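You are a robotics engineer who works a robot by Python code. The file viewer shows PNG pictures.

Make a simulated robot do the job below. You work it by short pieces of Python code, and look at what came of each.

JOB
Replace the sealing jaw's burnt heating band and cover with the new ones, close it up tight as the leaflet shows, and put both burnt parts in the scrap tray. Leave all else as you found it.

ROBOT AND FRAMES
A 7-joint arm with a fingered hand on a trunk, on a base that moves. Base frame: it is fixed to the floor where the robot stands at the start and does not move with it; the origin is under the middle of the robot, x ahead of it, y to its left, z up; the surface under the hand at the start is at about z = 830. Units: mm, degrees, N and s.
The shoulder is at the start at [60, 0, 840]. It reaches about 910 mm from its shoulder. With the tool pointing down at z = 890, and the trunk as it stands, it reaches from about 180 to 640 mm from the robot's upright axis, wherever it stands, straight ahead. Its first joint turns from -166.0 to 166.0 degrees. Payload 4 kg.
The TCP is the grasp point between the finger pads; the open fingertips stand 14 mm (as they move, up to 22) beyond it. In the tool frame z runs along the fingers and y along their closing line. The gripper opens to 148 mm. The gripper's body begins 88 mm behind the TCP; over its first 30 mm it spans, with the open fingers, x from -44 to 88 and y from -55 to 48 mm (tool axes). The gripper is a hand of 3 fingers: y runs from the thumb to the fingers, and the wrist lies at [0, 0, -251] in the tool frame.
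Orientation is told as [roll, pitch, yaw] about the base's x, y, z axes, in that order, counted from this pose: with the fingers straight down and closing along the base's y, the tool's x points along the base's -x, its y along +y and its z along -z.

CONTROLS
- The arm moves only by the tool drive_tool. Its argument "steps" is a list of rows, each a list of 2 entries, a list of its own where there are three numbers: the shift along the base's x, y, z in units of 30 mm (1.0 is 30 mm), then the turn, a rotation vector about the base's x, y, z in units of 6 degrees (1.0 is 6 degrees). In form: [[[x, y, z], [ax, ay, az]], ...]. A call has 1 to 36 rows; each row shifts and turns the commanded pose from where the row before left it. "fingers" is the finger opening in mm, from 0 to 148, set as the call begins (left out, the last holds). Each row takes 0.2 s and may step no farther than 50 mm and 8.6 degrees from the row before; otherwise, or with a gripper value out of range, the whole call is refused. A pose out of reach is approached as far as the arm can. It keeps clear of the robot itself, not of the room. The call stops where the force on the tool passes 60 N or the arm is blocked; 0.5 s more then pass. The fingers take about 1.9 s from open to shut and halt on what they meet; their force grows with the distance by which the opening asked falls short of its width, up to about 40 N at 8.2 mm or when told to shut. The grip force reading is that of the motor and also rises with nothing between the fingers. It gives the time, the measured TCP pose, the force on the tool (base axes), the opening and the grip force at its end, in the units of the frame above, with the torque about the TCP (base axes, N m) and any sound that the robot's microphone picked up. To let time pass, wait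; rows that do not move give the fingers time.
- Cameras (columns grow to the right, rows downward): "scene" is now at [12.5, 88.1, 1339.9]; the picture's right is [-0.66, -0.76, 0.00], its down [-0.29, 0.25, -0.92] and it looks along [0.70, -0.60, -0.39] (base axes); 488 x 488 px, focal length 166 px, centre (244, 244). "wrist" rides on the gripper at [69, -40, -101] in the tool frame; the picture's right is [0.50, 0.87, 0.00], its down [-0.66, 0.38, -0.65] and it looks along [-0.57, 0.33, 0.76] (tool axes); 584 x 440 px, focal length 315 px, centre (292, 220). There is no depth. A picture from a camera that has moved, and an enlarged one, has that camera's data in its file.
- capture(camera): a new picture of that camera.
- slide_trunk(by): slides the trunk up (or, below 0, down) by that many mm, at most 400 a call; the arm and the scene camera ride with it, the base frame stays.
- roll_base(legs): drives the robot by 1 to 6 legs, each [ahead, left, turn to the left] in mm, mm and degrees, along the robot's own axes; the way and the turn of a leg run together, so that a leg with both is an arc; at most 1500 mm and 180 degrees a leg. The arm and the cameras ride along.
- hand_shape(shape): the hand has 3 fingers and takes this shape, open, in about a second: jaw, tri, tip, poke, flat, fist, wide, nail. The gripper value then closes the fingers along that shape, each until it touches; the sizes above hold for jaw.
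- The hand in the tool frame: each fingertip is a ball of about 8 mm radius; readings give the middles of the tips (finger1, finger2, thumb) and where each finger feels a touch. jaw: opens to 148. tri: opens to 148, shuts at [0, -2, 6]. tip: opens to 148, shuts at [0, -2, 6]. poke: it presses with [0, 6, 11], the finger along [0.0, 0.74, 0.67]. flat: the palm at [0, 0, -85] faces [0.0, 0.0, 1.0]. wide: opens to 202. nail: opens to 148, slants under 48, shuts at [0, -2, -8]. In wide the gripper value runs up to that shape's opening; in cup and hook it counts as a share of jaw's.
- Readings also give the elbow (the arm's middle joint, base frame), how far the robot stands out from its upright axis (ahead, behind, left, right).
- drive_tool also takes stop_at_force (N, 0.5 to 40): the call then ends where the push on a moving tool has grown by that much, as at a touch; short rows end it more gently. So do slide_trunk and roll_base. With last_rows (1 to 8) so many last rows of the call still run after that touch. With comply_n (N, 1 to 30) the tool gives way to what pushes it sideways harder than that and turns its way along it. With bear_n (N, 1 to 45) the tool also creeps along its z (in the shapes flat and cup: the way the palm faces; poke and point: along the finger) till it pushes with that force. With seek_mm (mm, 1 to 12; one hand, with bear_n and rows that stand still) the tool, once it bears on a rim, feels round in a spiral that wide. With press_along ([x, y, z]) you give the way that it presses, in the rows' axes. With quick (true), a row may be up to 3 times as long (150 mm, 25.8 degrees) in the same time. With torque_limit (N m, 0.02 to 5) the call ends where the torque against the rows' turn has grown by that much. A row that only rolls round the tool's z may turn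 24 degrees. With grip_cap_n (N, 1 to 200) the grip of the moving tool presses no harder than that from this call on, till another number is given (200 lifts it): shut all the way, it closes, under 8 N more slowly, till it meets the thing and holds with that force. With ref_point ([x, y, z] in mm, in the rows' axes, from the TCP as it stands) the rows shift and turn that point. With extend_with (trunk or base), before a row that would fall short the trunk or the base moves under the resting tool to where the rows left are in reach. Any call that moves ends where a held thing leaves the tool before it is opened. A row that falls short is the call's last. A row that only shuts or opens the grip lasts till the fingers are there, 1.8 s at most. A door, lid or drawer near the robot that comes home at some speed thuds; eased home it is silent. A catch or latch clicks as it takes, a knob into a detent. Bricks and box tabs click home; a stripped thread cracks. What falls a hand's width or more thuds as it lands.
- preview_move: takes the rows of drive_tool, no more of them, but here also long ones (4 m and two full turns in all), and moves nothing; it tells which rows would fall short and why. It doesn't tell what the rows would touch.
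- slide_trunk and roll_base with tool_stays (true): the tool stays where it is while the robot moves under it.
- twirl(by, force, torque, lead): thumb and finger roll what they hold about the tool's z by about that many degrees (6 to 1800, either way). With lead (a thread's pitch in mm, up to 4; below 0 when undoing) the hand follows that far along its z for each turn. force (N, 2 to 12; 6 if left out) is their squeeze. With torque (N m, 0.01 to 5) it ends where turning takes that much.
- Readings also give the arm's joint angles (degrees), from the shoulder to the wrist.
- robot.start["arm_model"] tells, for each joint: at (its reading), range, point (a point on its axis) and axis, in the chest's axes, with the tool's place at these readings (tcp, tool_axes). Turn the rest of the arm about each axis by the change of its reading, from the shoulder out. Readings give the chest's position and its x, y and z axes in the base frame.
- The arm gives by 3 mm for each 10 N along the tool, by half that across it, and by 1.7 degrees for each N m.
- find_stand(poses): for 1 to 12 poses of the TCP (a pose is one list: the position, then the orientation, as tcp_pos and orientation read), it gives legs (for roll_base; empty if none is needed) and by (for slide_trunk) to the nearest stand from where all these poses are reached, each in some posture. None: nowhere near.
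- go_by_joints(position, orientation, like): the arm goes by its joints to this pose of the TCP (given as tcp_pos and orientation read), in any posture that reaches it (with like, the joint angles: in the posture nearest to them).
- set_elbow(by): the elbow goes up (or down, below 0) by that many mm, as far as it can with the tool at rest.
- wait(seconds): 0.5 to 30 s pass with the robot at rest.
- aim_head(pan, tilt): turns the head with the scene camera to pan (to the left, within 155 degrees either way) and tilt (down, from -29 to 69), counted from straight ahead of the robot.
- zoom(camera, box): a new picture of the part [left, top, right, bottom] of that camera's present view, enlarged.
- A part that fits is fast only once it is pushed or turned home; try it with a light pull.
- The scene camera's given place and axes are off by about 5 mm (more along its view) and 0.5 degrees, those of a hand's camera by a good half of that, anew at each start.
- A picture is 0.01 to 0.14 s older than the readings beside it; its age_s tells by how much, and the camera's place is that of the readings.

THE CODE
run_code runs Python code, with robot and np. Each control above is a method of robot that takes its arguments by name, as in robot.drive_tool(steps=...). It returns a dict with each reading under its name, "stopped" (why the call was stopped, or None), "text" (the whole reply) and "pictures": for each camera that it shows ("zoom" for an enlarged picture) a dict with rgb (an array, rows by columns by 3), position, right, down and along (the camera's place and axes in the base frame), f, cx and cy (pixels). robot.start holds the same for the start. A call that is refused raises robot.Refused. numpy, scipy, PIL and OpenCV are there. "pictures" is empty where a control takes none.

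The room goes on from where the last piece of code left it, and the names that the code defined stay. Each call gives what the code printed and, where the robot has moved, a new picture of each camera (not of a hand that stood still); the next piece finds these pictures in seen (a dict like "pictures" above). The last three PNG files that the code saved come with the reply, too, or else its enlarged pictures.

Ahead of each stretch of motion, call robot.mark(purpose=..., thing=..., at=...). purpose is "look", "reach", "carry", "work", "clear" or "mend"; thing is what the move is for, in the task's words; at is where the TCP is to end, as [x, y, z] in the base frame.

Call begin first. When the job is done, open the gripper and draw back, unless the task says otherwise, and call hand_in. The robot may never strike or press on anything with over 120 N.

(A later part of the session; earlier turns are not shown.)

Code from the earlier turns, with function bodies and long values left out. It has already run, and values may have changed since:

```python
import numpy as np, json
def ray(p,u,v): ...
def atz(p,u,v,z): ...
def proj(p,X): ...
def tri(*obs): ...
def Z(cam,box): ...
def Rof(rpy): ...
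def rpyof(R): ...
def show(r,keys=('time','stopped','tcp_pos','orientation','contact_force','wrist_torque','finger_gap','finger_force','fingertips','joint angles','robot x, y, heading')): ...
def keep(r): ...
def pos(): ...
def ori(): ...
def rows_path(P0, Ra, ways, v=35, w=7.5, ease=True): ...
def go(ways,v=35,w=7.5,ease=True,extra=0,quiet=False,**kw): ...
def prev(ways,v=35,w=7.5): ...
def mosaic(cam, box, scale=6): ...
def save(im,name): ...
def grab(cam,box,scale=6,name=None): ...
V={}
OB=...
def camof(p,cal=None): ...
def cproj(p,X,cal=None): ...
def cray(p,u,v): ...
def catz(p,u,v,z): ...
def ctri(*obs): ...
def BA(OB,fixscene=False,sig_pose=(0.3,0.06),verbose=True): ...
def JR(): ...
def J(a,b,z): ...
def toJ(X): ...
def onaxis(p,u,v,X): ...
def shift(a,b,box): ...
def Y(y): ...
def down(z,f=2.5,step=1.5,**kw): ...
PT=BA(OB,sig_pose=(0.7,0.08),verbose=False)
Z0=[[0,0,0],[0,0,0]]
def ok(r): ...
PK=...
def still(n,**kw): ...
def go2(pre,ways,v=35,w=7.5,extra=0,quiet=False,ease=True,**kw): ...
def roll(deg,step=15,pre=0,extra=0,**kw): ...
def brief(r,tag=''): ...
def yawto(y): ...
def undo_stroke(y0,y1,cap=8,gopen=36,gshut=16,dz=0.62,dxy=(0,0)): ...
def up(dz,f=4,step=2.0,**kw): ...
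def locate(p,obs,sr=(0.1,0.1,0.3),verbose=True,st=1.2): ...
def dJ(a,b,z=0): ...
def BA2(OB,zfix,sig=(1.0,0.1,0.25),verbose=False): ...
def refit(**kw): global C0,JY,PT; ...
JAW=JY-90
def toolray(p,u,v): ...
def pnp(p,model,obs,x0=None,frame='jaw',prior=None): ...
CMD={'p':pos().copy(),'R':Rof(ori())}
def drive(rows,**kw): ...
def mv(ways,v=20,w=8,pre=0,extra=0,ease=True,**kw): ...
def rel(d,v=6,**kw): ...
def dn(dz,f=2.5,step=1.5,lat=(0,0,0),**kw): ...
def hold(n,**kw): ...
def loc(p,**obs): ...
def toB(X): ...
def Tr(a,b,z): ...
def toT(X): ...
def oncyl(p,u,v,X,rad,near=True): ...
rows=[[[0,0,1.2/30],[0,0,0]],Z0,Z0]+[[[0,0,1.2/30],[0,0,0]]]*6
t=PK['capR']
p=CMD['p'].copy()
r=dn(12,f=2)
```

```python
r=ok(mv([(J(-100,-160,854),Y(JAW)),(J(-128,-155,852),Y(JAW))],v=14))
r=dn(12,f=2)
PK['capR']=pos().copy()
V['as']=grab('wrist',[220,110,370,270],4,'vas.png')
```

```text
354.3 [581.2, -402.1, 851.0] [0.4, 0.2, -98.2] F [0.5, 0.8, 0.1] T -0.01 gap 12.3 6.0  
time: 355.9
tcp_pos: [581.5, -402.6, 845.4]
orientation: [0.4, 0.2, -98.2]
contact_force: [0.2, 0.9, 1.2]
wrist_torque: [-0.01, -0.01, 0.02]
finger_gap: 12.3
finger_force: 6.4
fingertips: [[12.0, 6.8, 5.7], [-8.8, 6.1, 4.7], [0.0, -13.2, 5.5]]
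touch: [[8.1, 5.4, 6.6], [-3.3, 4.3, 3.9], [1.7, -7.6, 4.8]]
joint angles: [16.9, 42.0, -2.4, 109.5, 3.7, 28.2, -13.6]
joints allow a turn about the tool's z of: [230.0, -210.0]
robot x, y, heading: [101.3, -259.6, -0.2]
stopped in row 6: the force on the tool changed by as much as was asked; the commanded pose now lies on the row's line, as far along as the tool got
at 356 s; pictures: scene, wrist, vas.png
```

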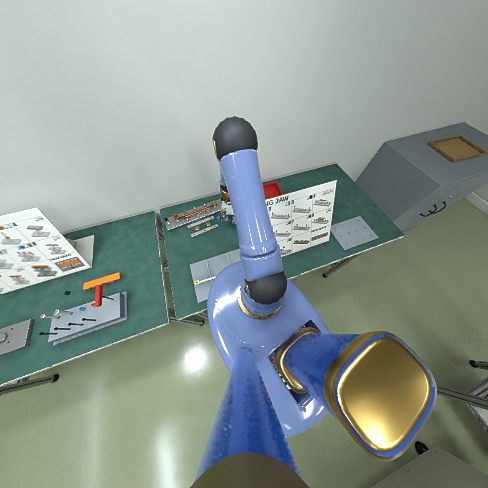

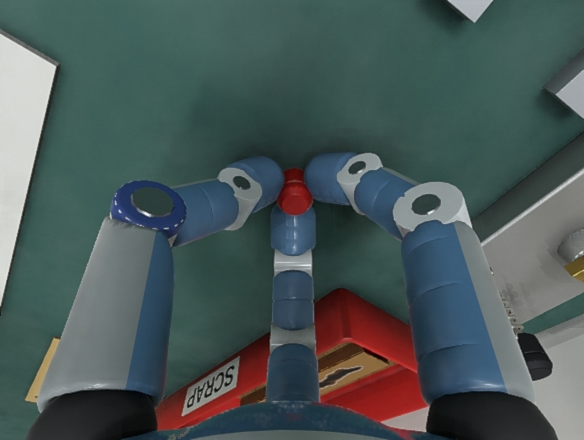

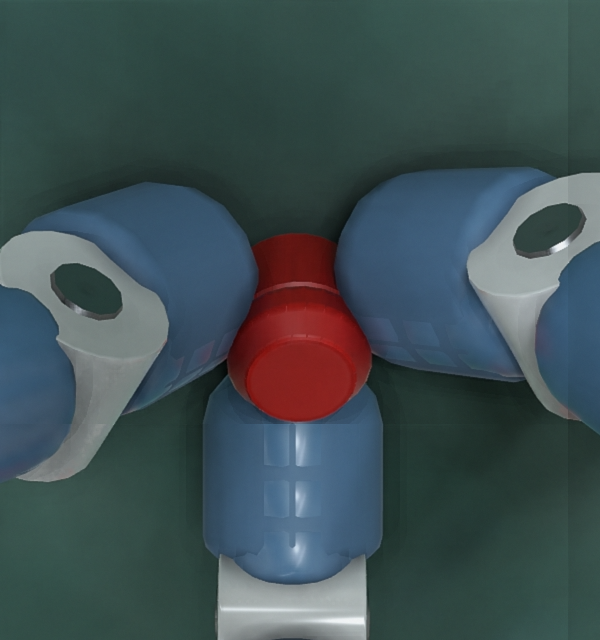

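```python
p=CMD['p'].copy()
robot.mark(purpose='clear',thing='right red cap',at=list(p+[0,0,35]))
r=ok(mv([(p+[0,0,30],Y(JAW-3))],v=12,pre=3,fingers=30))
V['at']=grab('wrist',[220,90,370,250],3,'vat.png')
robot.mark(purpose='reach',thing='right terminal nut',at=list(J(0,-108.3,880)))
r=ok(mv([(J(-90,-135,912),Y(-125)),(J(-10,-110,918),Y(-170)),(J(0,-108.3,908),Y(-175))],v=18,fingers=33))
V['au']=grab('wrist',[120,0,470,300],4,'vau.png')
```

```text
358.5 [581.6, -401.5, 876.7] [0.4, 0.2, -101.0] F [-1.1, -0.6, -0.4] T 0.0 gap 29.6 0.1  
 361.3 [716.9, -374.6, 907.0] [0.1, -0.2, -175.1] F [0.0, 0.0, -0.1] T -0.02 gap 31.4 0.1
at 361 s; pictures: scene, wrist, vat.png, vau.png
```

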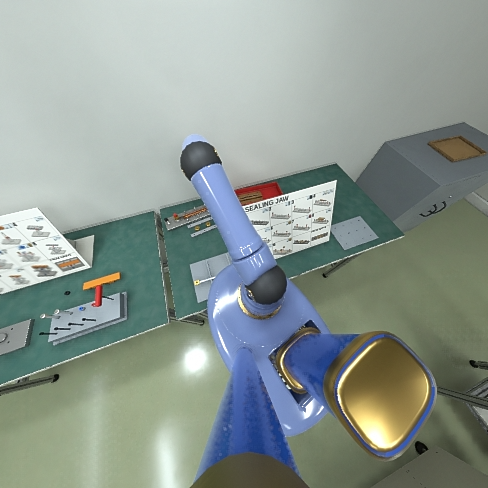

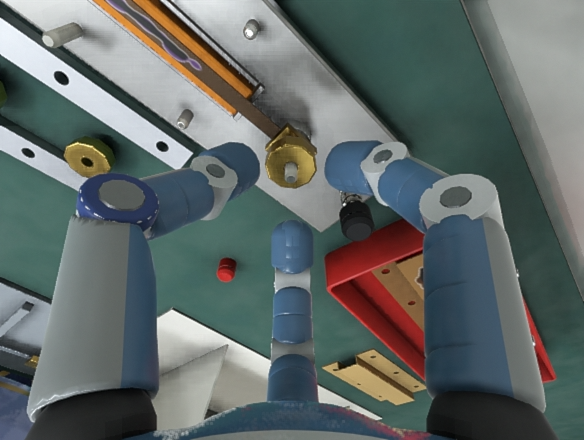

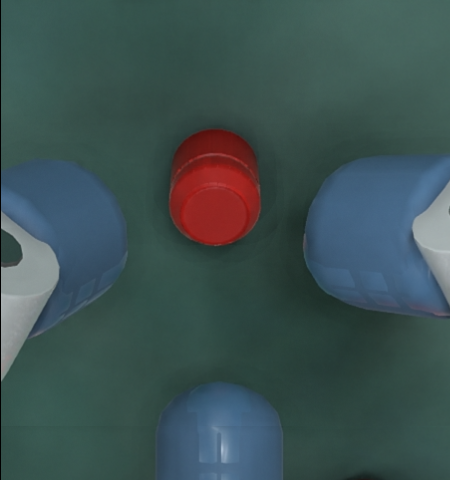

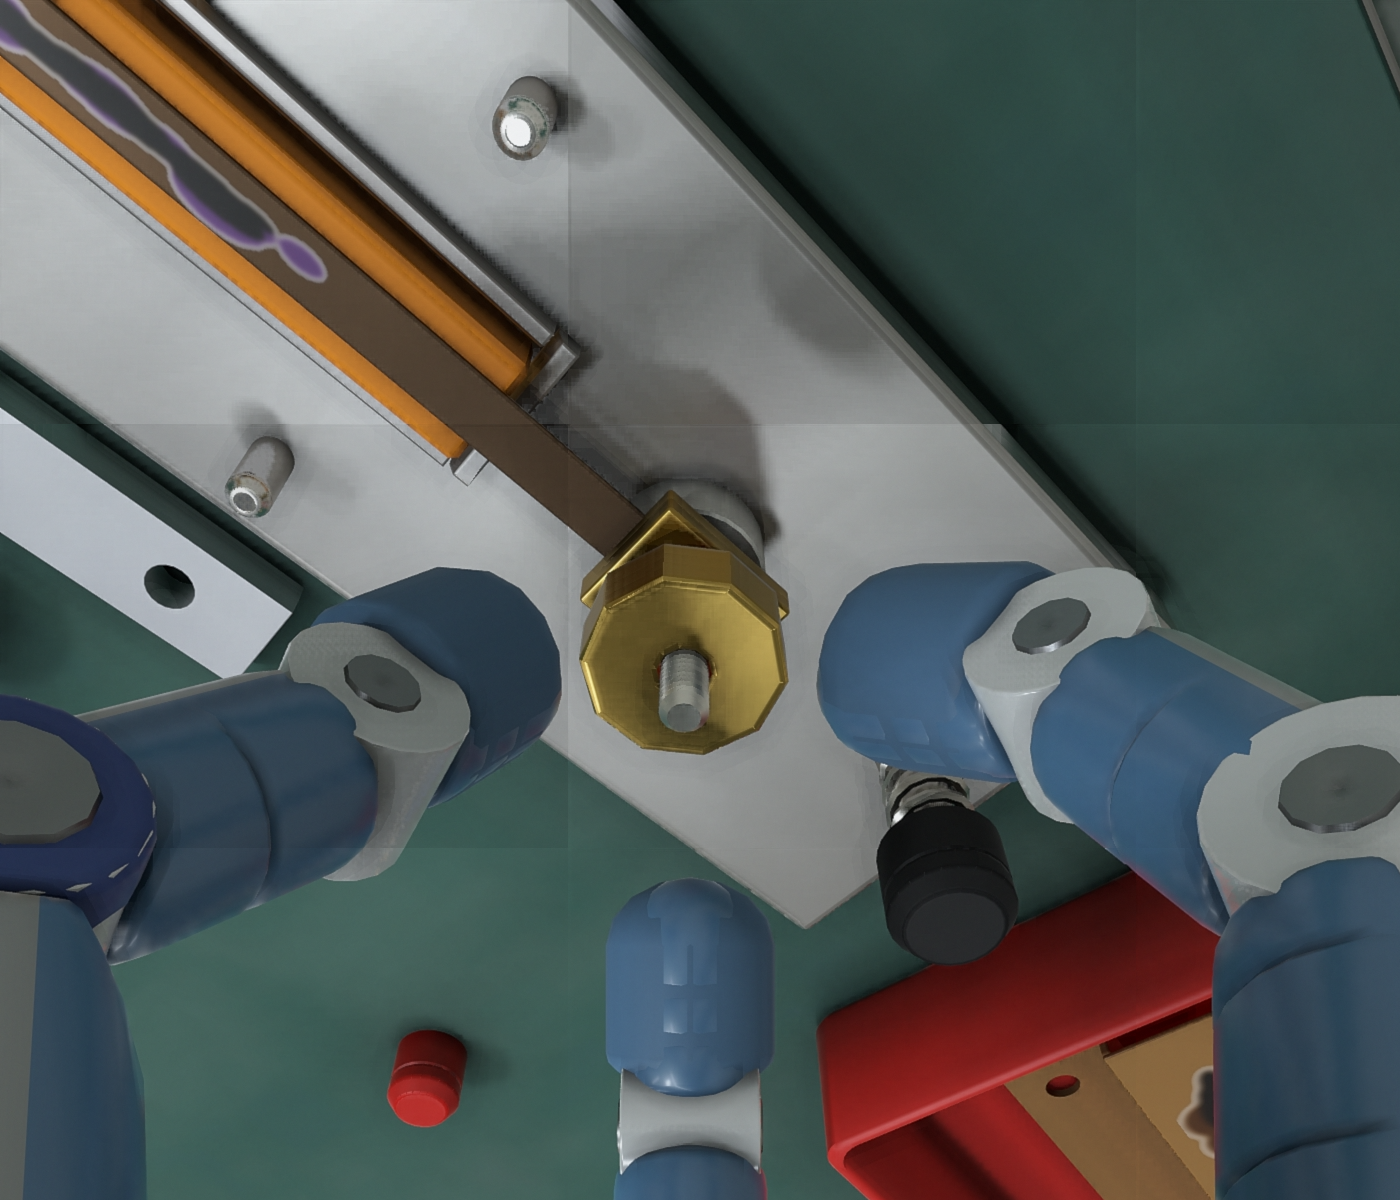

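```python
AU=V['au']
obs=dict(pFR=(245,503),pBR=(518,132),blkR=(954,926),jawFRt=(806,927))
for k,uv in obs.items(): OB[k].append((AU,)+uv)
Aq=loc(AU,**obs)
print('stud top',toJ(onaxis(Aq,683,717,PT['capR'])),'nut top',toJ(onaxis(Aq,684,668,PT['capR'])))
print('parked cap',catz(Aq,422,1108,846.3),PK['capR'],'tray corner',catz(Aq,838,1160,862.9))
print('lug',[toJ(catz(Aq,u,v,z)) for u,v,z in [(671,492,855),(671,511,859),(582,603,859),(789,613,859)]])
V['au2']=grab('wrist',[140,300,440,440],5,'vau2.png')
```

```text
shift [-0.85, -0.73, 0.88, -0.1, -0.0, -0.02] res [-0.2, -0.8, 0.4, -0.0, -2.9, -0.3, 3.5, 2.0] 
 true tcp (jaw) [   0.6 -109.1  907.9] rpy [   0.2   -0.2 -175.1]
 true - cmd (jaw axes) [ 0.6 -0.8 -0.1]
stud top [  -0.  -108.   887.2] nut top [   0.  -108.   876.5]
parked cap [ 582.8 -400.1  846.3] [ 581.5 -402.6  845.4] tray corner [ 634.9 -466.   862.9]
lug [array([  8.4, -97.8, 855. ]), array([  7.9, -98.4, 859. ]), array([ -9.9, -98.5, 859. ]), array([   8. , -119.8,  859. ])]
at 361 s; pictures: vau2.png
```

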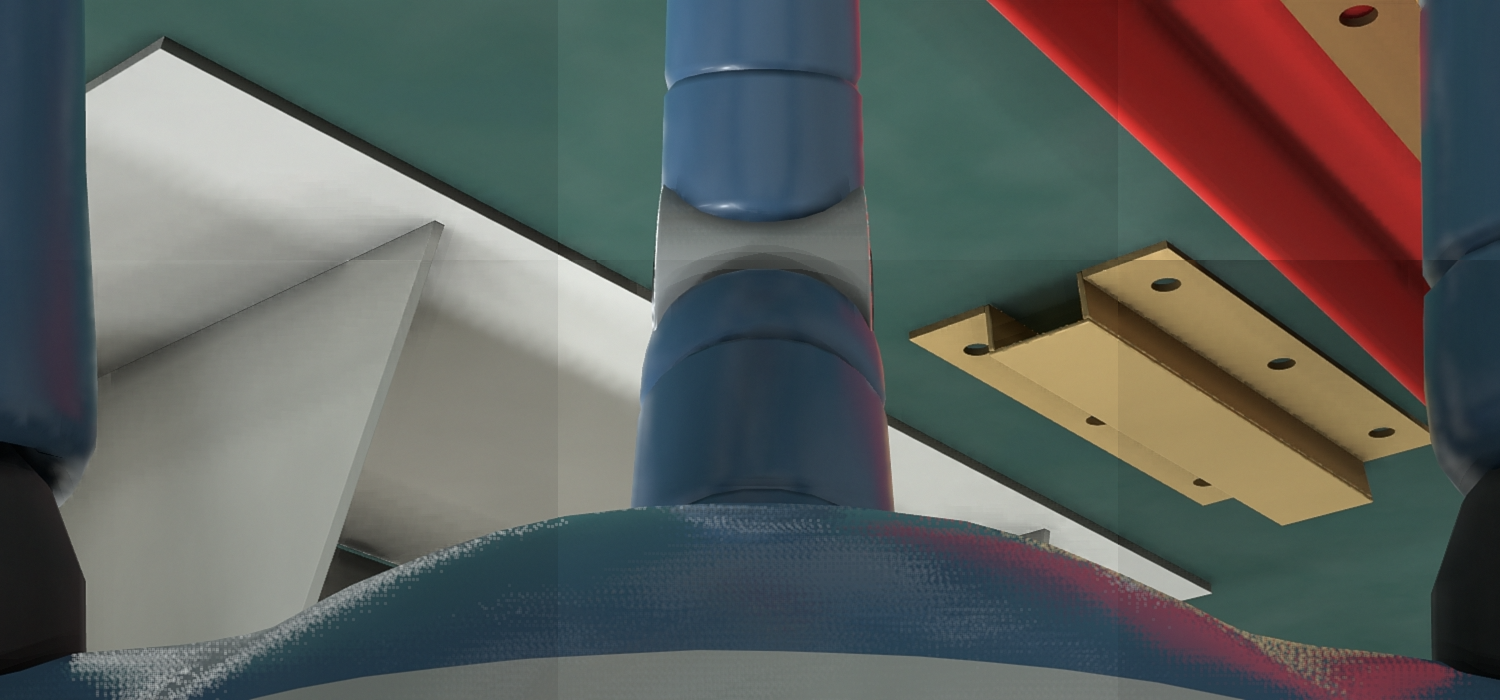

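```python
A2=dict(V['au2']);A2['position']=Aq['position'];[A2.__setitem__(k,Aq[k]) for k in('right','down','along')]
HN=[catz(A2,u,v,832) for u,v in [(1166,285),(1281,364),(1381,433),(976,350),(1096,420),(1201,482)]]
print([toB(x) for x in HN],np.mean(HN,0),'easel base',toB(catz(A2,163,50,833)),toB(catz(A2,1211,593,833)))
PT['studR']=J(0,-108.2,887.2);PT['studL']=J(0,108.2,887.2)
def rollrows(deg,step):
    n=int(np.ceil(abs(deg)/step));wts=np.r_[0.5,np.ones(max(n-1,0)),0.5] if n>=2 else np.ones(1)
    return [[[0,0,0],[0,0,float(deg*w_/wts.sum()/6)]] for w_ in wts]
def cyaw(): return rpyof(CMD['R'])[2]
def wrapto(y,ref): return y+360*np.round((ref-y)/360)
def back(deg,dz,lift=4,gopen=33,dxy=(0,0)):
    rows=[Z0,[[dxy[0]/30,dxy[1]/30,(lift+dz)/30],[0,0,0]]]+rollrows(deg,22)+([[[0,0,-lift/30],[0,0,0]]] if lift else [])
    r=drive(rows,fingers=gopen);brief(r,'back');return ok(r)
def turn(deg,cap=7,gshut=16,step=18,**kw):
    r=drive([Z0]*3+rollrows(deg,step),fingers=gshut,grip_cap_n=cap,**kw);brief(r,'turn');return r
r=ok(mv([(J(-0.3,-107.9,879.3),Y(-175))],v=7,stop_at_force=4))
robot.mark(purpose='work',thing='right terminal nut',at=list(CMD['p']))
r=ok(hold(4,fingers=16,grip_cap_n=10))
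V['m']=grab('wrist',[240,150,350,250],4)
r=drive(rollrows(75,10),stop_at_force=8,torque_limit=1.0);show(r)
V['n']=grab('wrist',[240,150,350,250],4)
save(np.hstack([V['m']['rgb'],V['n']['rgb']]),'cmp.png')
```

```text
[array([ 675.4, -462. ,  832. ]), array([ 675.8, -520.1,  832. ]), array([ 676.2, -578.4,  832. ]), array([ 619.2, -462.3,  832. ]), array([ 619.4, -519.9,  832. ]), array([ 619.4, -578.1,  832. ])] [ 487.3 -672.6  832. ] easel base [ 573.7 -243.5  833. ] [ 574.7 -663.2  833. ]
 363.0 [715.9, -374.3, 879.3] [0.1, -0.1, -175.0] F [-0.4, 0.0, 0.1] T 0.0 gap 31.4 0.0  
time: 364.4
tcp_pos: [716.8, -374.0, 877.6]
orientation: [0.1, -0.2, -175.0]
contact_force: [-1.1, 0.0, -0.3]
mean force: [-0.46, 0.06, -0.1]
wrist_torque: [0.02, 0.01, 0.04]
finger_gap: 21.8
finger_force: 7.6
fingertips: [[15.0, 8.6, 6.0], [-16.1, 9.3, 6.5], [0.0, -17.8, 7.0]]
touch: [[11.2, 5.6, 4.4], [-10.9, 7.5, 5.7], [1.6, -12.0, 6.3]]
joint angles: [-1.0, 55.1, -20.8, 77.0, 21.5, 51.9, 60.1]
joints allow a turn about the tool's z of: [130.0, -280.0]
robot x, y, heading: [101.3, -259.6, -0.2]
time: 366.6
tcp_pos: [714.9, -375.6, 878.4]
orientation: [0.5, -0.1, -99.9]
contact_force: [-2.7, -2.0, 0.4]
wrist_torque: [0.04, 0.01, -0.03]
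finger_gap: 20.9
finger_force: 10.7
fingertips: [[16.6, 8.1, 6.0], [-14.6, 7.9, 5.5], [-0.3, -17.5, 5.0]]
touch: [[12.2, 4.7, 6.4], [-9.1, 6.6, 5.5], [1.1, -11.9, 5.3]]
joint angles: [9.3, 52.8, -3.8, 77.9, 3.8, 48.9, -4.1]
joints allow a turn about the tool's z of: [210.0, -200.0]
robot x, y, heading: [101.3, -259.7, -0.2]
at 367 s; pictures: scene, wrist, cmp.png
```

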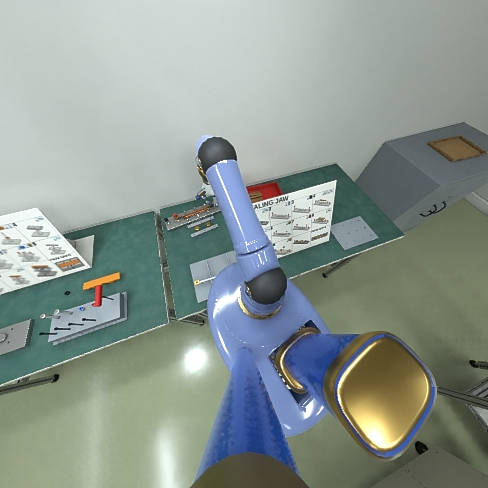

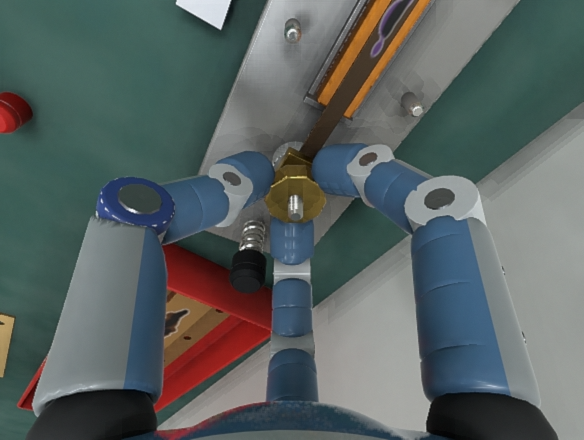

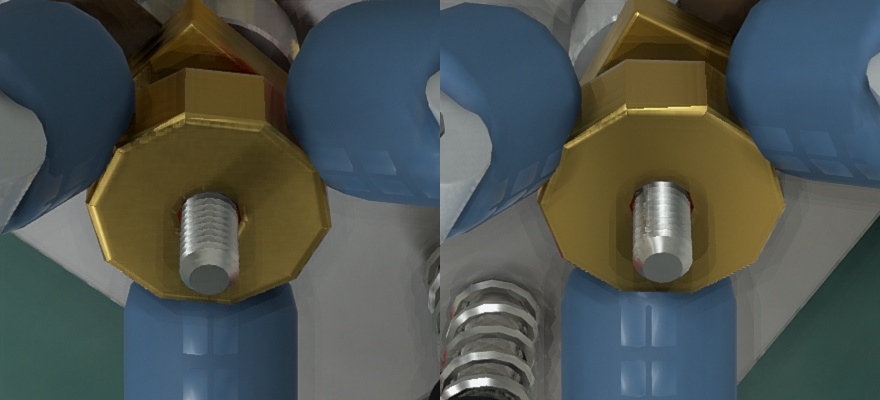

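```python
def nutang(p,c,pts,z):
    C=catz(p,*c,z);return [round(float(np.degrees(np.arctan2(*(catz(p,u,v,z)-C)[[1,0]]))%36),1) for u,v in pts]
print(nutang(V['m'],(209,213),[(185,114),(265,120),(87,205),(326,228),(105,151)],876.5),nutang(V['n'],(221,203),[(186,108),(266,108),(100,204),(343,202)],876.5))
r=ok(drive(rollrows(50-cyaw(),16),stop_at_force=12));brief(r)
V['n2']=grab('wrist',[240,150,350,250],4,'n2.png')
```

```text
[9.7, 9.6, 12.3, 7.8, 15.9] [18.5, 17.8, 20.5, 20.5]
 369.4 [716.3, -374.2, 878.2] [0.1, 0.1, 50.3] F [3.9, 0.8, 0.9] T -0.07 gap 20.6 9.9
at 369 s; pictures: scene, wrist, n2.png
```

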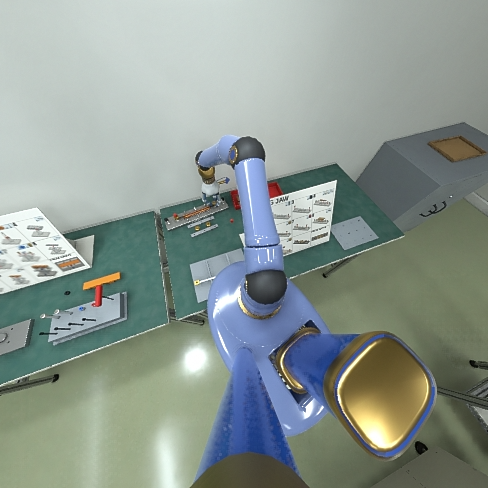

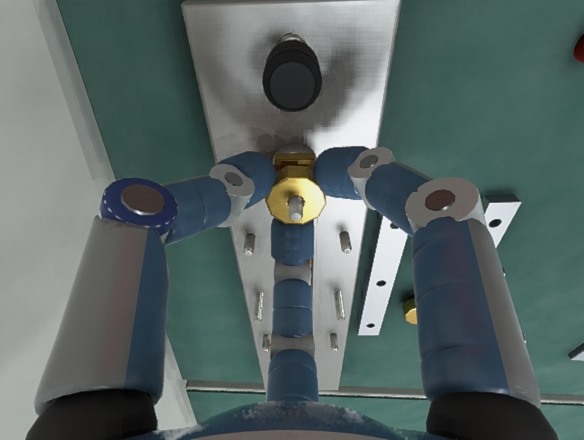

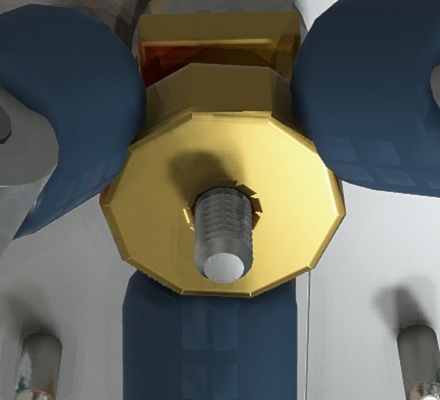

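```python
for i in range(6):
    back(-225,0.62 if i else 1.0,dxy=(0.3,0) if i==0 else (0,0));ok(turn(225,cap=7))
V['n2']=grab('wrist',[240,150,350,250],4,'n2.png')
```

```text
back 373.5 [716.0, -374.1, 880.2] [0.3, 0.0, -175.0] F [0.5, 0.1, -0.3] T 0.0 gap 32.2 0.0  
turn 377.8 [715.2, -373.5, 879.1] [0.3, 0.0, 50.0] F [0.7, -0.1, -0.5] T -0.02 gap 23.2 4.4  
back 382.0 [716.2, -374.1, 880.2] [0.1, -0.2, -174.8] F [0.3, 0.6, -0.7] T -0.01 gap 32.4 0.0  
turn 386.3 [715.9, -374.1, 879.9] [0.5, 0.0, 50.0] F [1.5, 2.2, 1.1] T -0.02 gap 22.9 5.5  
back 390.5 [715.5, -375.2, 881.5] [0.1, 0.0, -174.9] F [0.2, 0.3, -0.5] T 0.03 gap 34.0 0.0  
turn 394.8 [714.1, -374.9, 880.9] [0.1, 0.2, 50.3] F [-2.3, 1.1, 0.8] T -0.05 gap 21.2 5.3  
back 399.1 [716.9, -375.0, 880.7] [0.1, -0.1, -174.9] F [-0.4, 0.4, 0.0] T -0.01 gap 32.3 0.1  
turn 403.6 [714.5, -373.9, 881.1] [0.5, 0.2, 50.4] F [-4.5, -0.7, -0.3] T -0.02 gap 21.2 7.6  
back 408.2 [717.1, -373.1, 880.9] [0.6, 0.0, -175.0] F [0.8, -0.4, 0.0] T -0.02 gap 31.7 0.0  
turn 412.4 [716.0, -374.2, 881.2] [0.3, 0.3, 50.2] F [-3.3, 1.8, 0.0] T 0.0 gap 24.1 6.9  
back 416.3 [715.2, -374.3, 883.1] [0.2, 0.0, -174.8] F [-0.7, -0.1, -0.1] T -0.01 gap 32.5 0.1  
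turn 420.8 [715.7, -374.1, 883.1] [0.1, 0.0, 50.6] F [-0.9, -0.6, -1.0] T 0.02 gap 21.4 7.2
at 421 s; pictures: scene, wrist, n2.png
```

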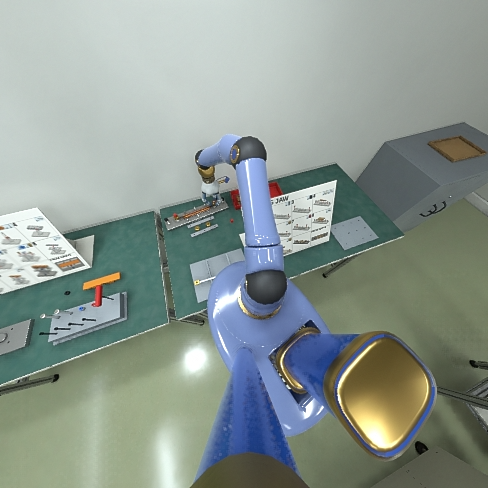

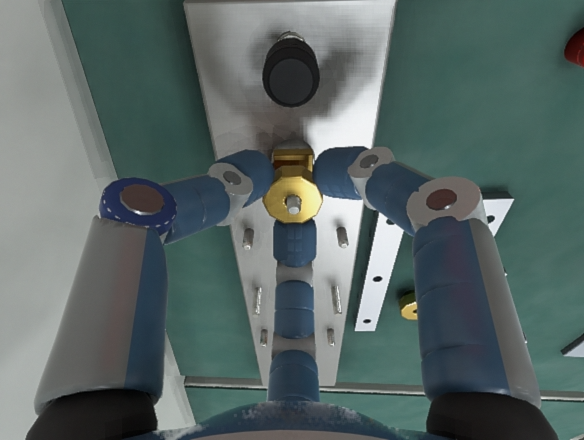

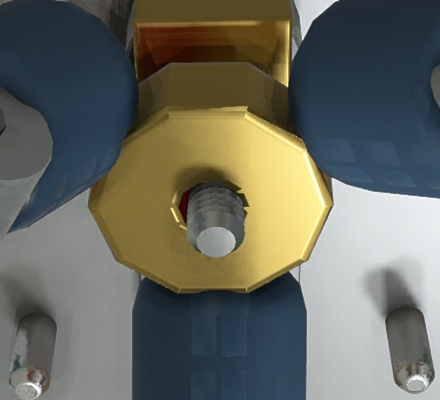

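```python
PK['nutR']=J(-88,-112,0);t=PK['nutR']
robot.mark(purpose='carry',thing='right terminal nut',at=[t[0],t[1],848])
r=drive([[[0,0,1.5/30],[0,0,0]]]*3+[[[0,0,3/30],[0,0,0]]]*9,stop_at_force=5);show(r)
V['n2']=grab('wrist',[220,110,370,250],4,'n2.png')
```

```text
time: 423.6
tcp_pos: [714.8, -373.4, 911.9]
orientation: [0.1, 0.1, 50.3]
contact_force: [-0.7, 0.8, -1.0]
wrist_torque: [-0.01, 0.02, -0.03]
finger_gap: 22.5
finger_force: 4.9
fingertips: [[15.4, 8.9, 5.0], [-15.9, 8.9, 6.2], [0.3, -18.0, 5.8]]
touch: [[10.5, 5.2, 5.1], [-12.1, 5.2, 4.2], [0.1, -12.3, 6.2]]
joint angles: [30.4, 54.0, 32.1, 76.8, -30.5, 58.0, -133.1]
joints allow a turn about the tool's z of: [350.0, -50.0]
robot x, y, heading: [101.3, -259.6, -0.2]
at 424 s; pictures: scene, wrist, n2.png
```

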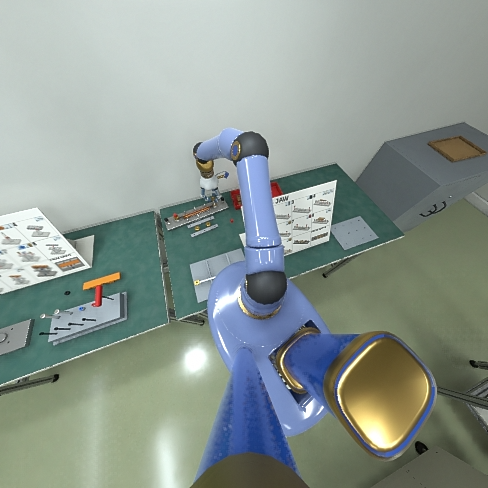

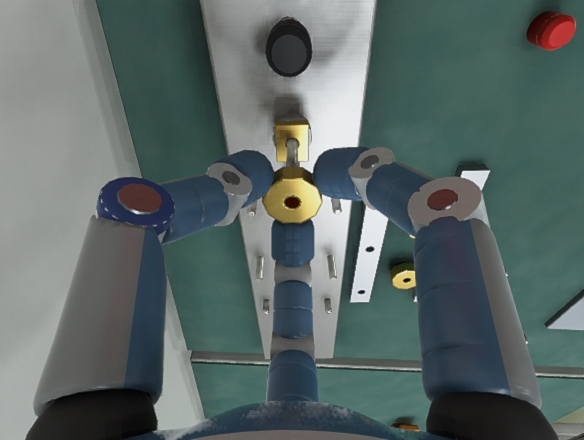

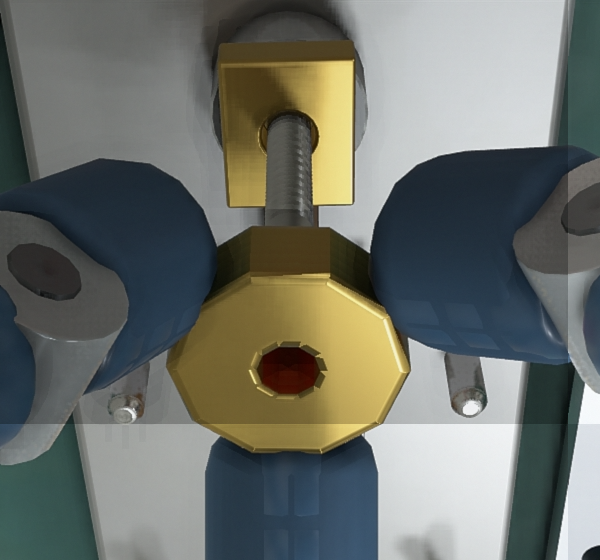

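```python
r=ok(mv([(J(-40,-110,916),Y(10)),(J(-85,-112,895),Y(-55)),(J(-88,-114,854),Y(JAW))],v=16))
r=dn(12,f=2.2)
PK['nutR']=pos().copy()
```

```text
428.1 [627.9, -369.1, 852.7] [0.2, 0.1, -97.9] F [-0.3, 0.5, 0.1] T 0.02 gap 21.2 5.1  
time: 429.9
tcp_pos: [627.1, -367.0, 846.8]
orientation: [0.3, 0.1, -97.8]
contact_force: [0.0, -0.5, -0.2]
wrist_torque: [0.0, 0.0, 0.01]
finger_gap: 22.2
finger_force: 5.5
fingertips: [[15.4, 8.9, 6.6], [-15.4, 9.2, 5.0], [0.3, -18.0, 5.8]]
touch: [[10.9, 5.6, 6.3], [-11.6, 4.5, 5.2], [0.0, -11.2, 5.7]]
joint angles: [10.7, 45.2, -3.0, 101.5, 3.9, 33.1, -8.2]
joints allow a turn about the tool's z of: [220.0, -210.0]
robot x, y, heading: [101.3, -259.6, -0.2]
stopped in row 7: the force on the tool changed by as much as was asked; the commanded pose now lies on the row's line, as far along as the tool got
at 430 s; pictures: scene, wrist
```

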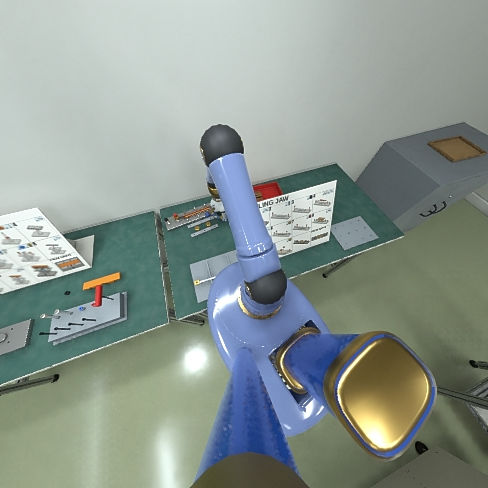

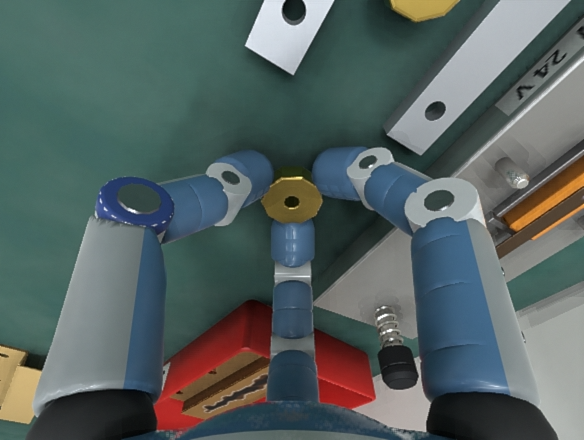

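```python
p=CMD['p'].copy()
robot.mark(purpose='clear',thing='right terminal nut',at=list(p+[0,0,35]))
r=ok(mv([(p+[0,0,28],Y(JAW))],v=12,pre=2,fingers=36))
robot.mark(purpose='reach',thing='left red cap',at=list(J(0,108.3,892)))
r=ok(mv([(J(-70,-60,910),Y(JAW)),(J(-8,95,922),Y(JAW)),(J(0,108.3,914),Y(JAW))],v=25,fingers=28))
V['av']=grab('wrist',[150,0,470,330],4,'vav.png')
```

```text
432.3 [628.3, -367.6, 875.9] [0.3, 0.1, -97.8] F [0.2, -0.4, 0.0] T 0.05 gap 34.6 0.0  
 435.3 [746.5, -159.6, 914.3] [0.3, 0.0, -97.8] F [0.0, 0.7, 0.0] T 0.02 gap 27.5 0.1
at 435 s; pictures: scene, wrist, vav.png
```

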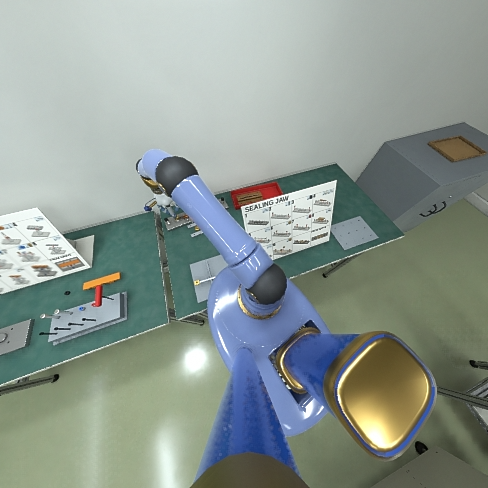

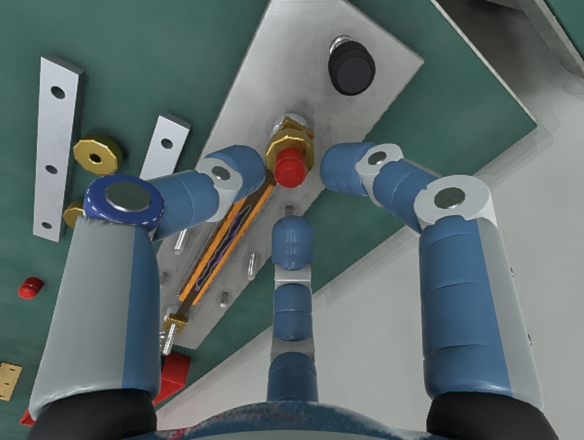

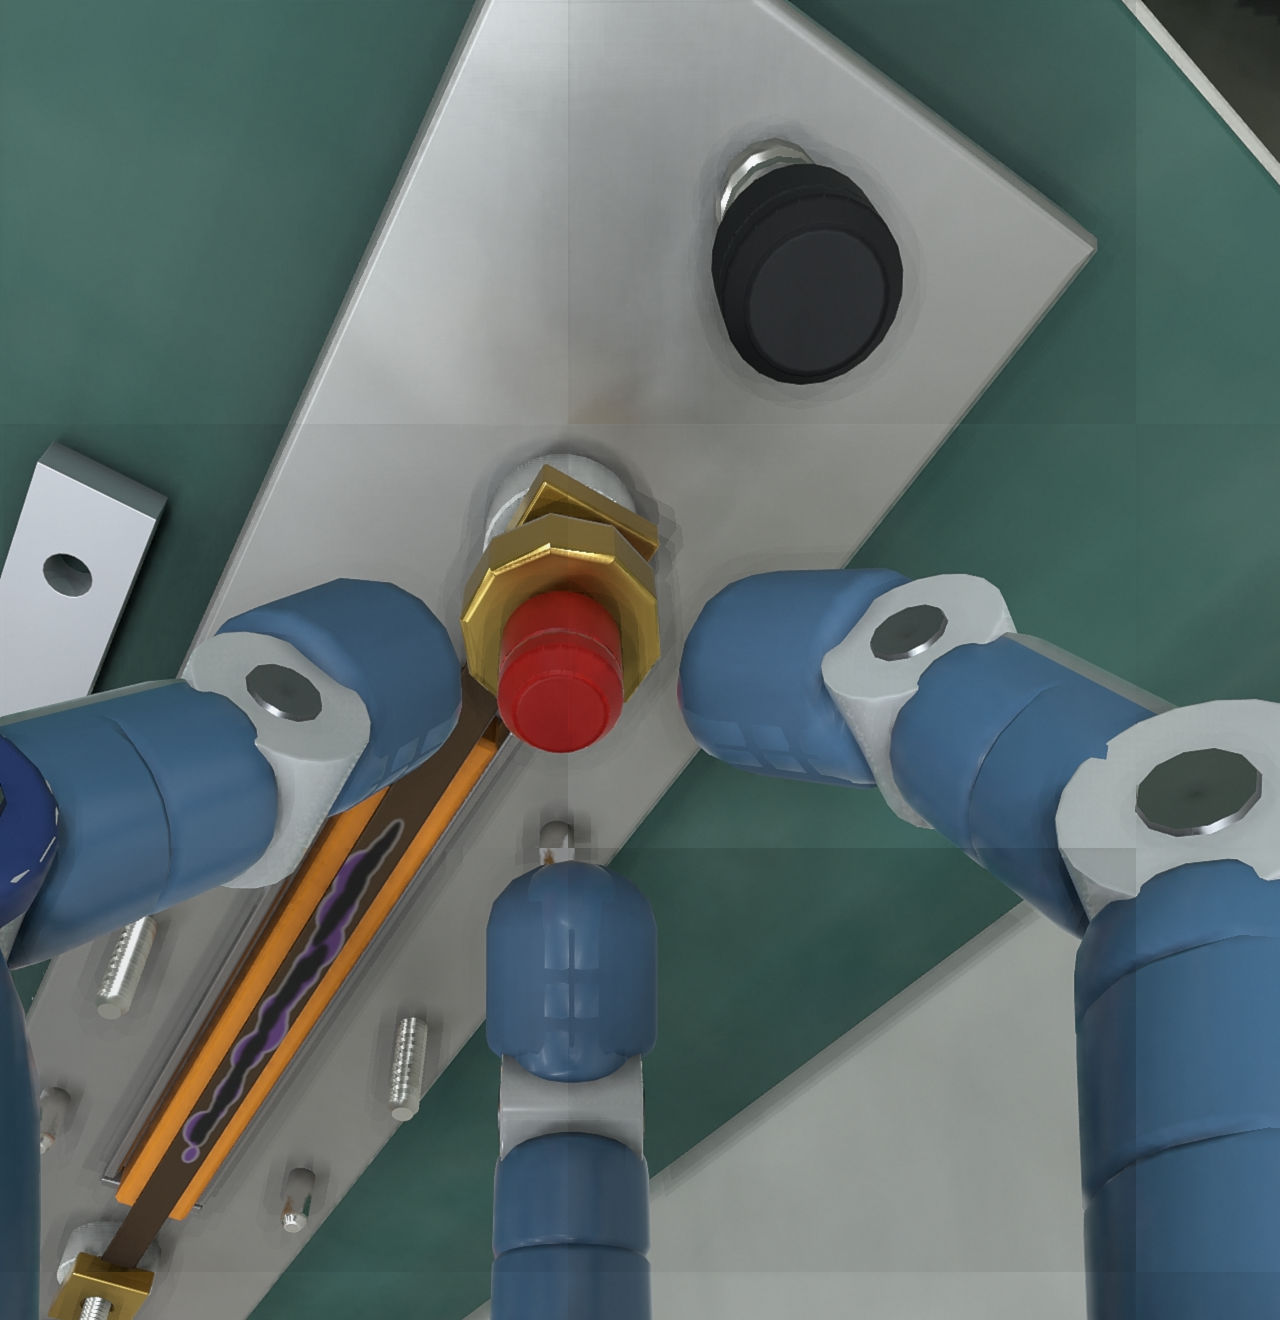

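```python
AV=V['av']
obs=dict(capL=(561,708),blkL=(817,302),studF=(109,1011),studB=(402,1114),pBR=(294,1225))
for k,uv in obs.items(): OB[k].append((AV,)+uv)
Aq=loc(AV,**obs)
print(toJ(catz(Aq,561,708,894)),toJ(catz(Aq,817,302,886.3)))
tp=toJ(Aq['TCP']);tg=toJ(catz(Aq,561,708,894));d=dJ(0.7*(tg[0]-tp[0]),0.7*(tg[1]-tp[1]),891.5-CMD['p'][2]);print(d)
r=ok(rel(d,v=7,stop_at_force=4))
robot.mark(purpose='work',thing='left red cap',at=list(J(0,108.3,915)))
r=ok(hold(4,fingers=6,grip_cap_n=12))
rows=[[[0,0,1.2/30],[0,0,0]],Z0]+[[[0,0,1.2/30],[0,0,0]]]*6
r=drive(rows,stop_at_force=18);show(r)
V['aq']=grab('wrist',[220,130,370,270],4,'vaq.png')
```

```text
shift [1.96, 0.9, 1.09, 0.09, -0.04, -0.21] res [-3.6, 1.2, 2.4, -0.4, 1.5, -0.3, 0.8, -0.6, -0.8, -0.2] 
 true tcp (jaw) [  1.5 110.  915.4] rpy [  0.3   0.1 -98. ]
 true - cmd (jaw axes) [1.5 1.7 1.4]
[  0.4 108.8 894. ] [  1.  158.6 886.3]
[ -0.9  -0.7 -22.5]
 436.9 [746.5, -161.9, 891.9] [0.3, 0.1, -97.8] F [0.7, -0.1, 0.2] T 0.02 gap 27.5 0.1  
time: 438.5
tcp_pos: [746.7, -161.8, 891.6]
orientation: [0.5, 0.0, -97.7]
contact_force: [0.7, 0.1, 0.1]
mean force: [0.3, 0.03, 0.2]
wrist_torque: [0.02, -0.07, 0.0]
finger_gap: 12.3
finger_force: 12.0
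fingertips: [[12.8, 7.9, 6.0], [-10.6, 7.1, 6.1], [0.4, -12.1, 4.8]]
touch: [[10.1, 8.5, 14.2], [-8.3, 9.1, 14.3], [1.5, -7.5, 4.4]]
joint angles: [-11.7, 56.2, -3.4, 68.1, 3.3, 55.3, 15.8]
joints allow a turn about the tool's z of: [180.0, -220.0]
robot x, y, heading: [101.3, -259.6, -0.2]
time: 440.5
tcp_pos: [745.7, -159.3, 900.2]
orientation: [0.4, 0.0, -97.7]
contact_force: [-0.3, -0.1, 0.6]
wrist_torque: [-0.02, -0.01, 0.01]
finger_gap: 12.0
finger_force: 12.3
fingertips: [[11.7, 7.5, 5.4], [-10.0, 4.9, 4.6], [0.4, -12.1, 4.8]]
touch: [[7.6, 5.0, 4.8], [-5.0, 3.6, 3.7], [1.1, -7.5, 4.7]]
joint angles: [-11.8, 55.4, -3.4, 68.0, 3.2, 56.4, 15.9]
joints allow a turn about the tool's z of: [180.0, -220.0]
robot x, y, heading: [101.3, -259.6, -0.2]
heard: pop
at 440 s; pictures: scene, wrist, vaq.png
```

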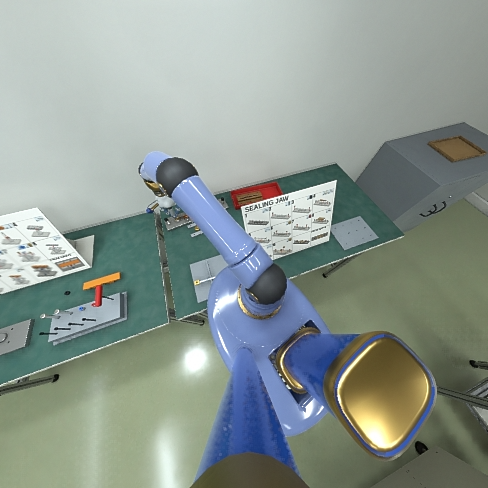

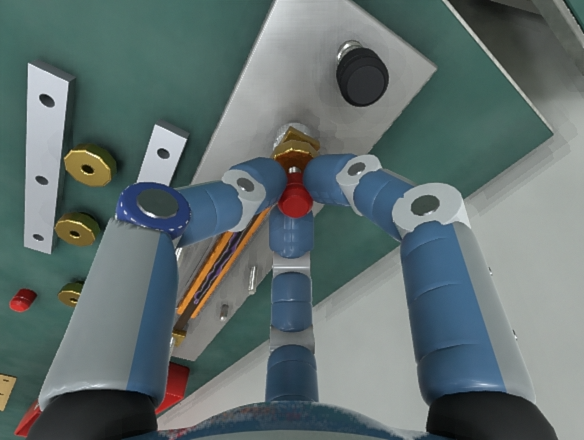

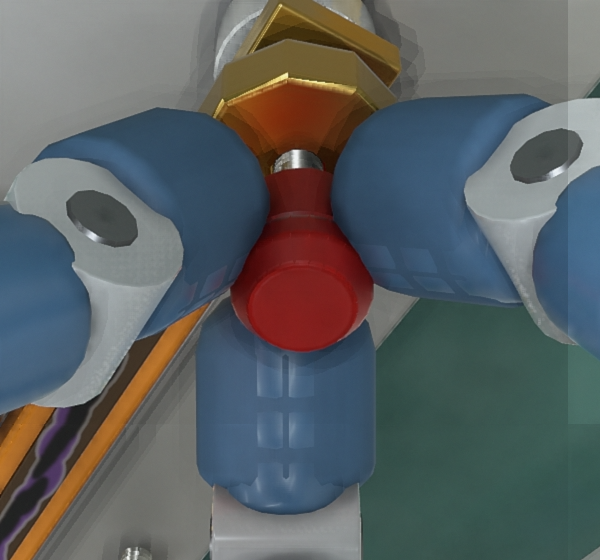

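```python
t=J(-150,122,0);p=CMD['p'].copy()
robot.mark(purpose='carry',thing='left red cap',at=[t[0],t[1],845])
r=ok(mv([(p+[0,0,13],None)],v=5,grip_cap_n=6,pre=1))
r=ok(mv([(J(-60,115,912),Y(JAW-5)),(J(-140,122,880),Y(JAW-20)),(J(-150,122,852),Y(JAW-25))],v=18))
r=dn(12,f=2)
PK['capL']=pos().copy()
V['aq']=grab('wrist',[220,130,370,270],3,'vaq.png')
```

```text
441.8 [744.8, -161.4, 913.3] [0.4, 0.0, -97.7] F [-0.4, -0.1, 0.1] T 0.02 gap 13.1 5.9  
 444.5 [599.2, -125.8, 852.0] [0.2, -0.2, -122.8] F [0.5, -0.2, 0.4] T 0.0 gap 13.2 5.8  
time: 446.4
tcp_pos: [601.0, -123.9, 844.6]
orientation: [0.2, -0.1, -122.8]
contact_force: [-0.4, 0.5, 1.7]
wrist_torque: [-0.01, 0.01, -0.03]
finger_gap: 12.0
finger_force: 6.2
fingertips: [[12.5, 7.3, 4.9], [-10.4, 6.0, 6.2], [0.4, -12.1, 4.8]]
touch: [[8.1, 4.5, 5.8], [-7.7, 5.9, 7.1], [0.5, -6.0, 5.0]]
joint angles: [-23.7, 44.1, -7.9, 105.5, 10.4, 31.2, 41.8]
joints allow a turn about the tool's z of: [170.0, -270.0]
robot x, y, heading: [101.3, -259.6, -0.2]
stopped in row 7: the force on the tool changed by as much as was asked; the commanded pose now lies on the row's line, as far along as the tool got
at 446 s; pictures: scene, wrist, vaq.png
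```

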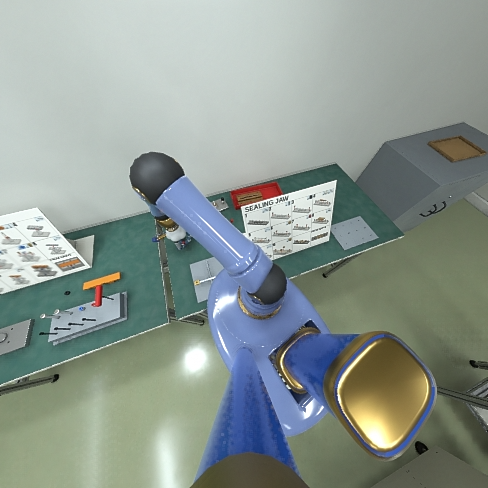

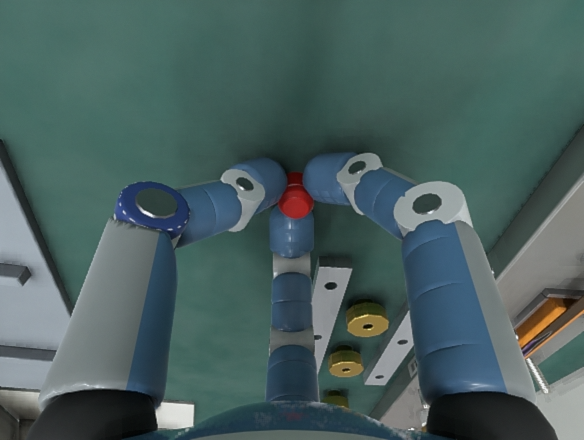

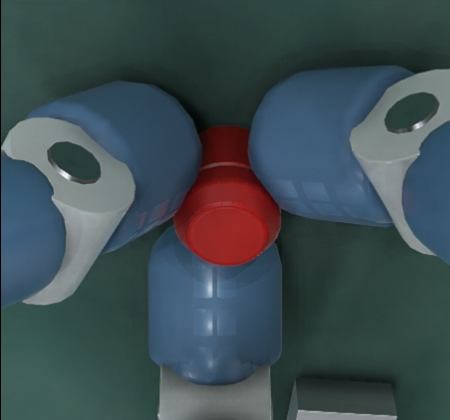

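```python
p=CMD['p'].copy()
robot.mark(purpose='clear',thing='left red cap',at=list(p+[0,0,35]))
r=ok(mv([(p+[0,0,28],Y(JAW-28))],v=12,pre=3,fingers=30))
robot.mark(purpose='reach',thing='left terminal nut',at=list(J(0,108.3,880)))
r=ok(mv([(J(-110,118,912),Y(-155)),(J(-10,108,918),Y(-222)),(J(0,108.3,906),Y(-228))],v=18,fingers=33));print(r['joint angles'])
V['aw']=grab('wrist',[100,0,470,330],4,'vaw.png')
```

```text
449.0 [600.8, -126.4, 872.7] [0.2, 0.2, -125.9] F [0.6, 0.1, 0.1] T -0.04 gap 29.8 0.1  
 452.6 [746.4, -161.8, 904.9] [0.3, 0.2, 132.3] F [0.6, -0.8, -0.7] T -0.03 gap 32.0 0.0  
[-27.0, 59.8, -33.0, 66.8, 31.9, 62.3, 130.3]
at 453 s; pictures: scene, wrist, vaw.png
```

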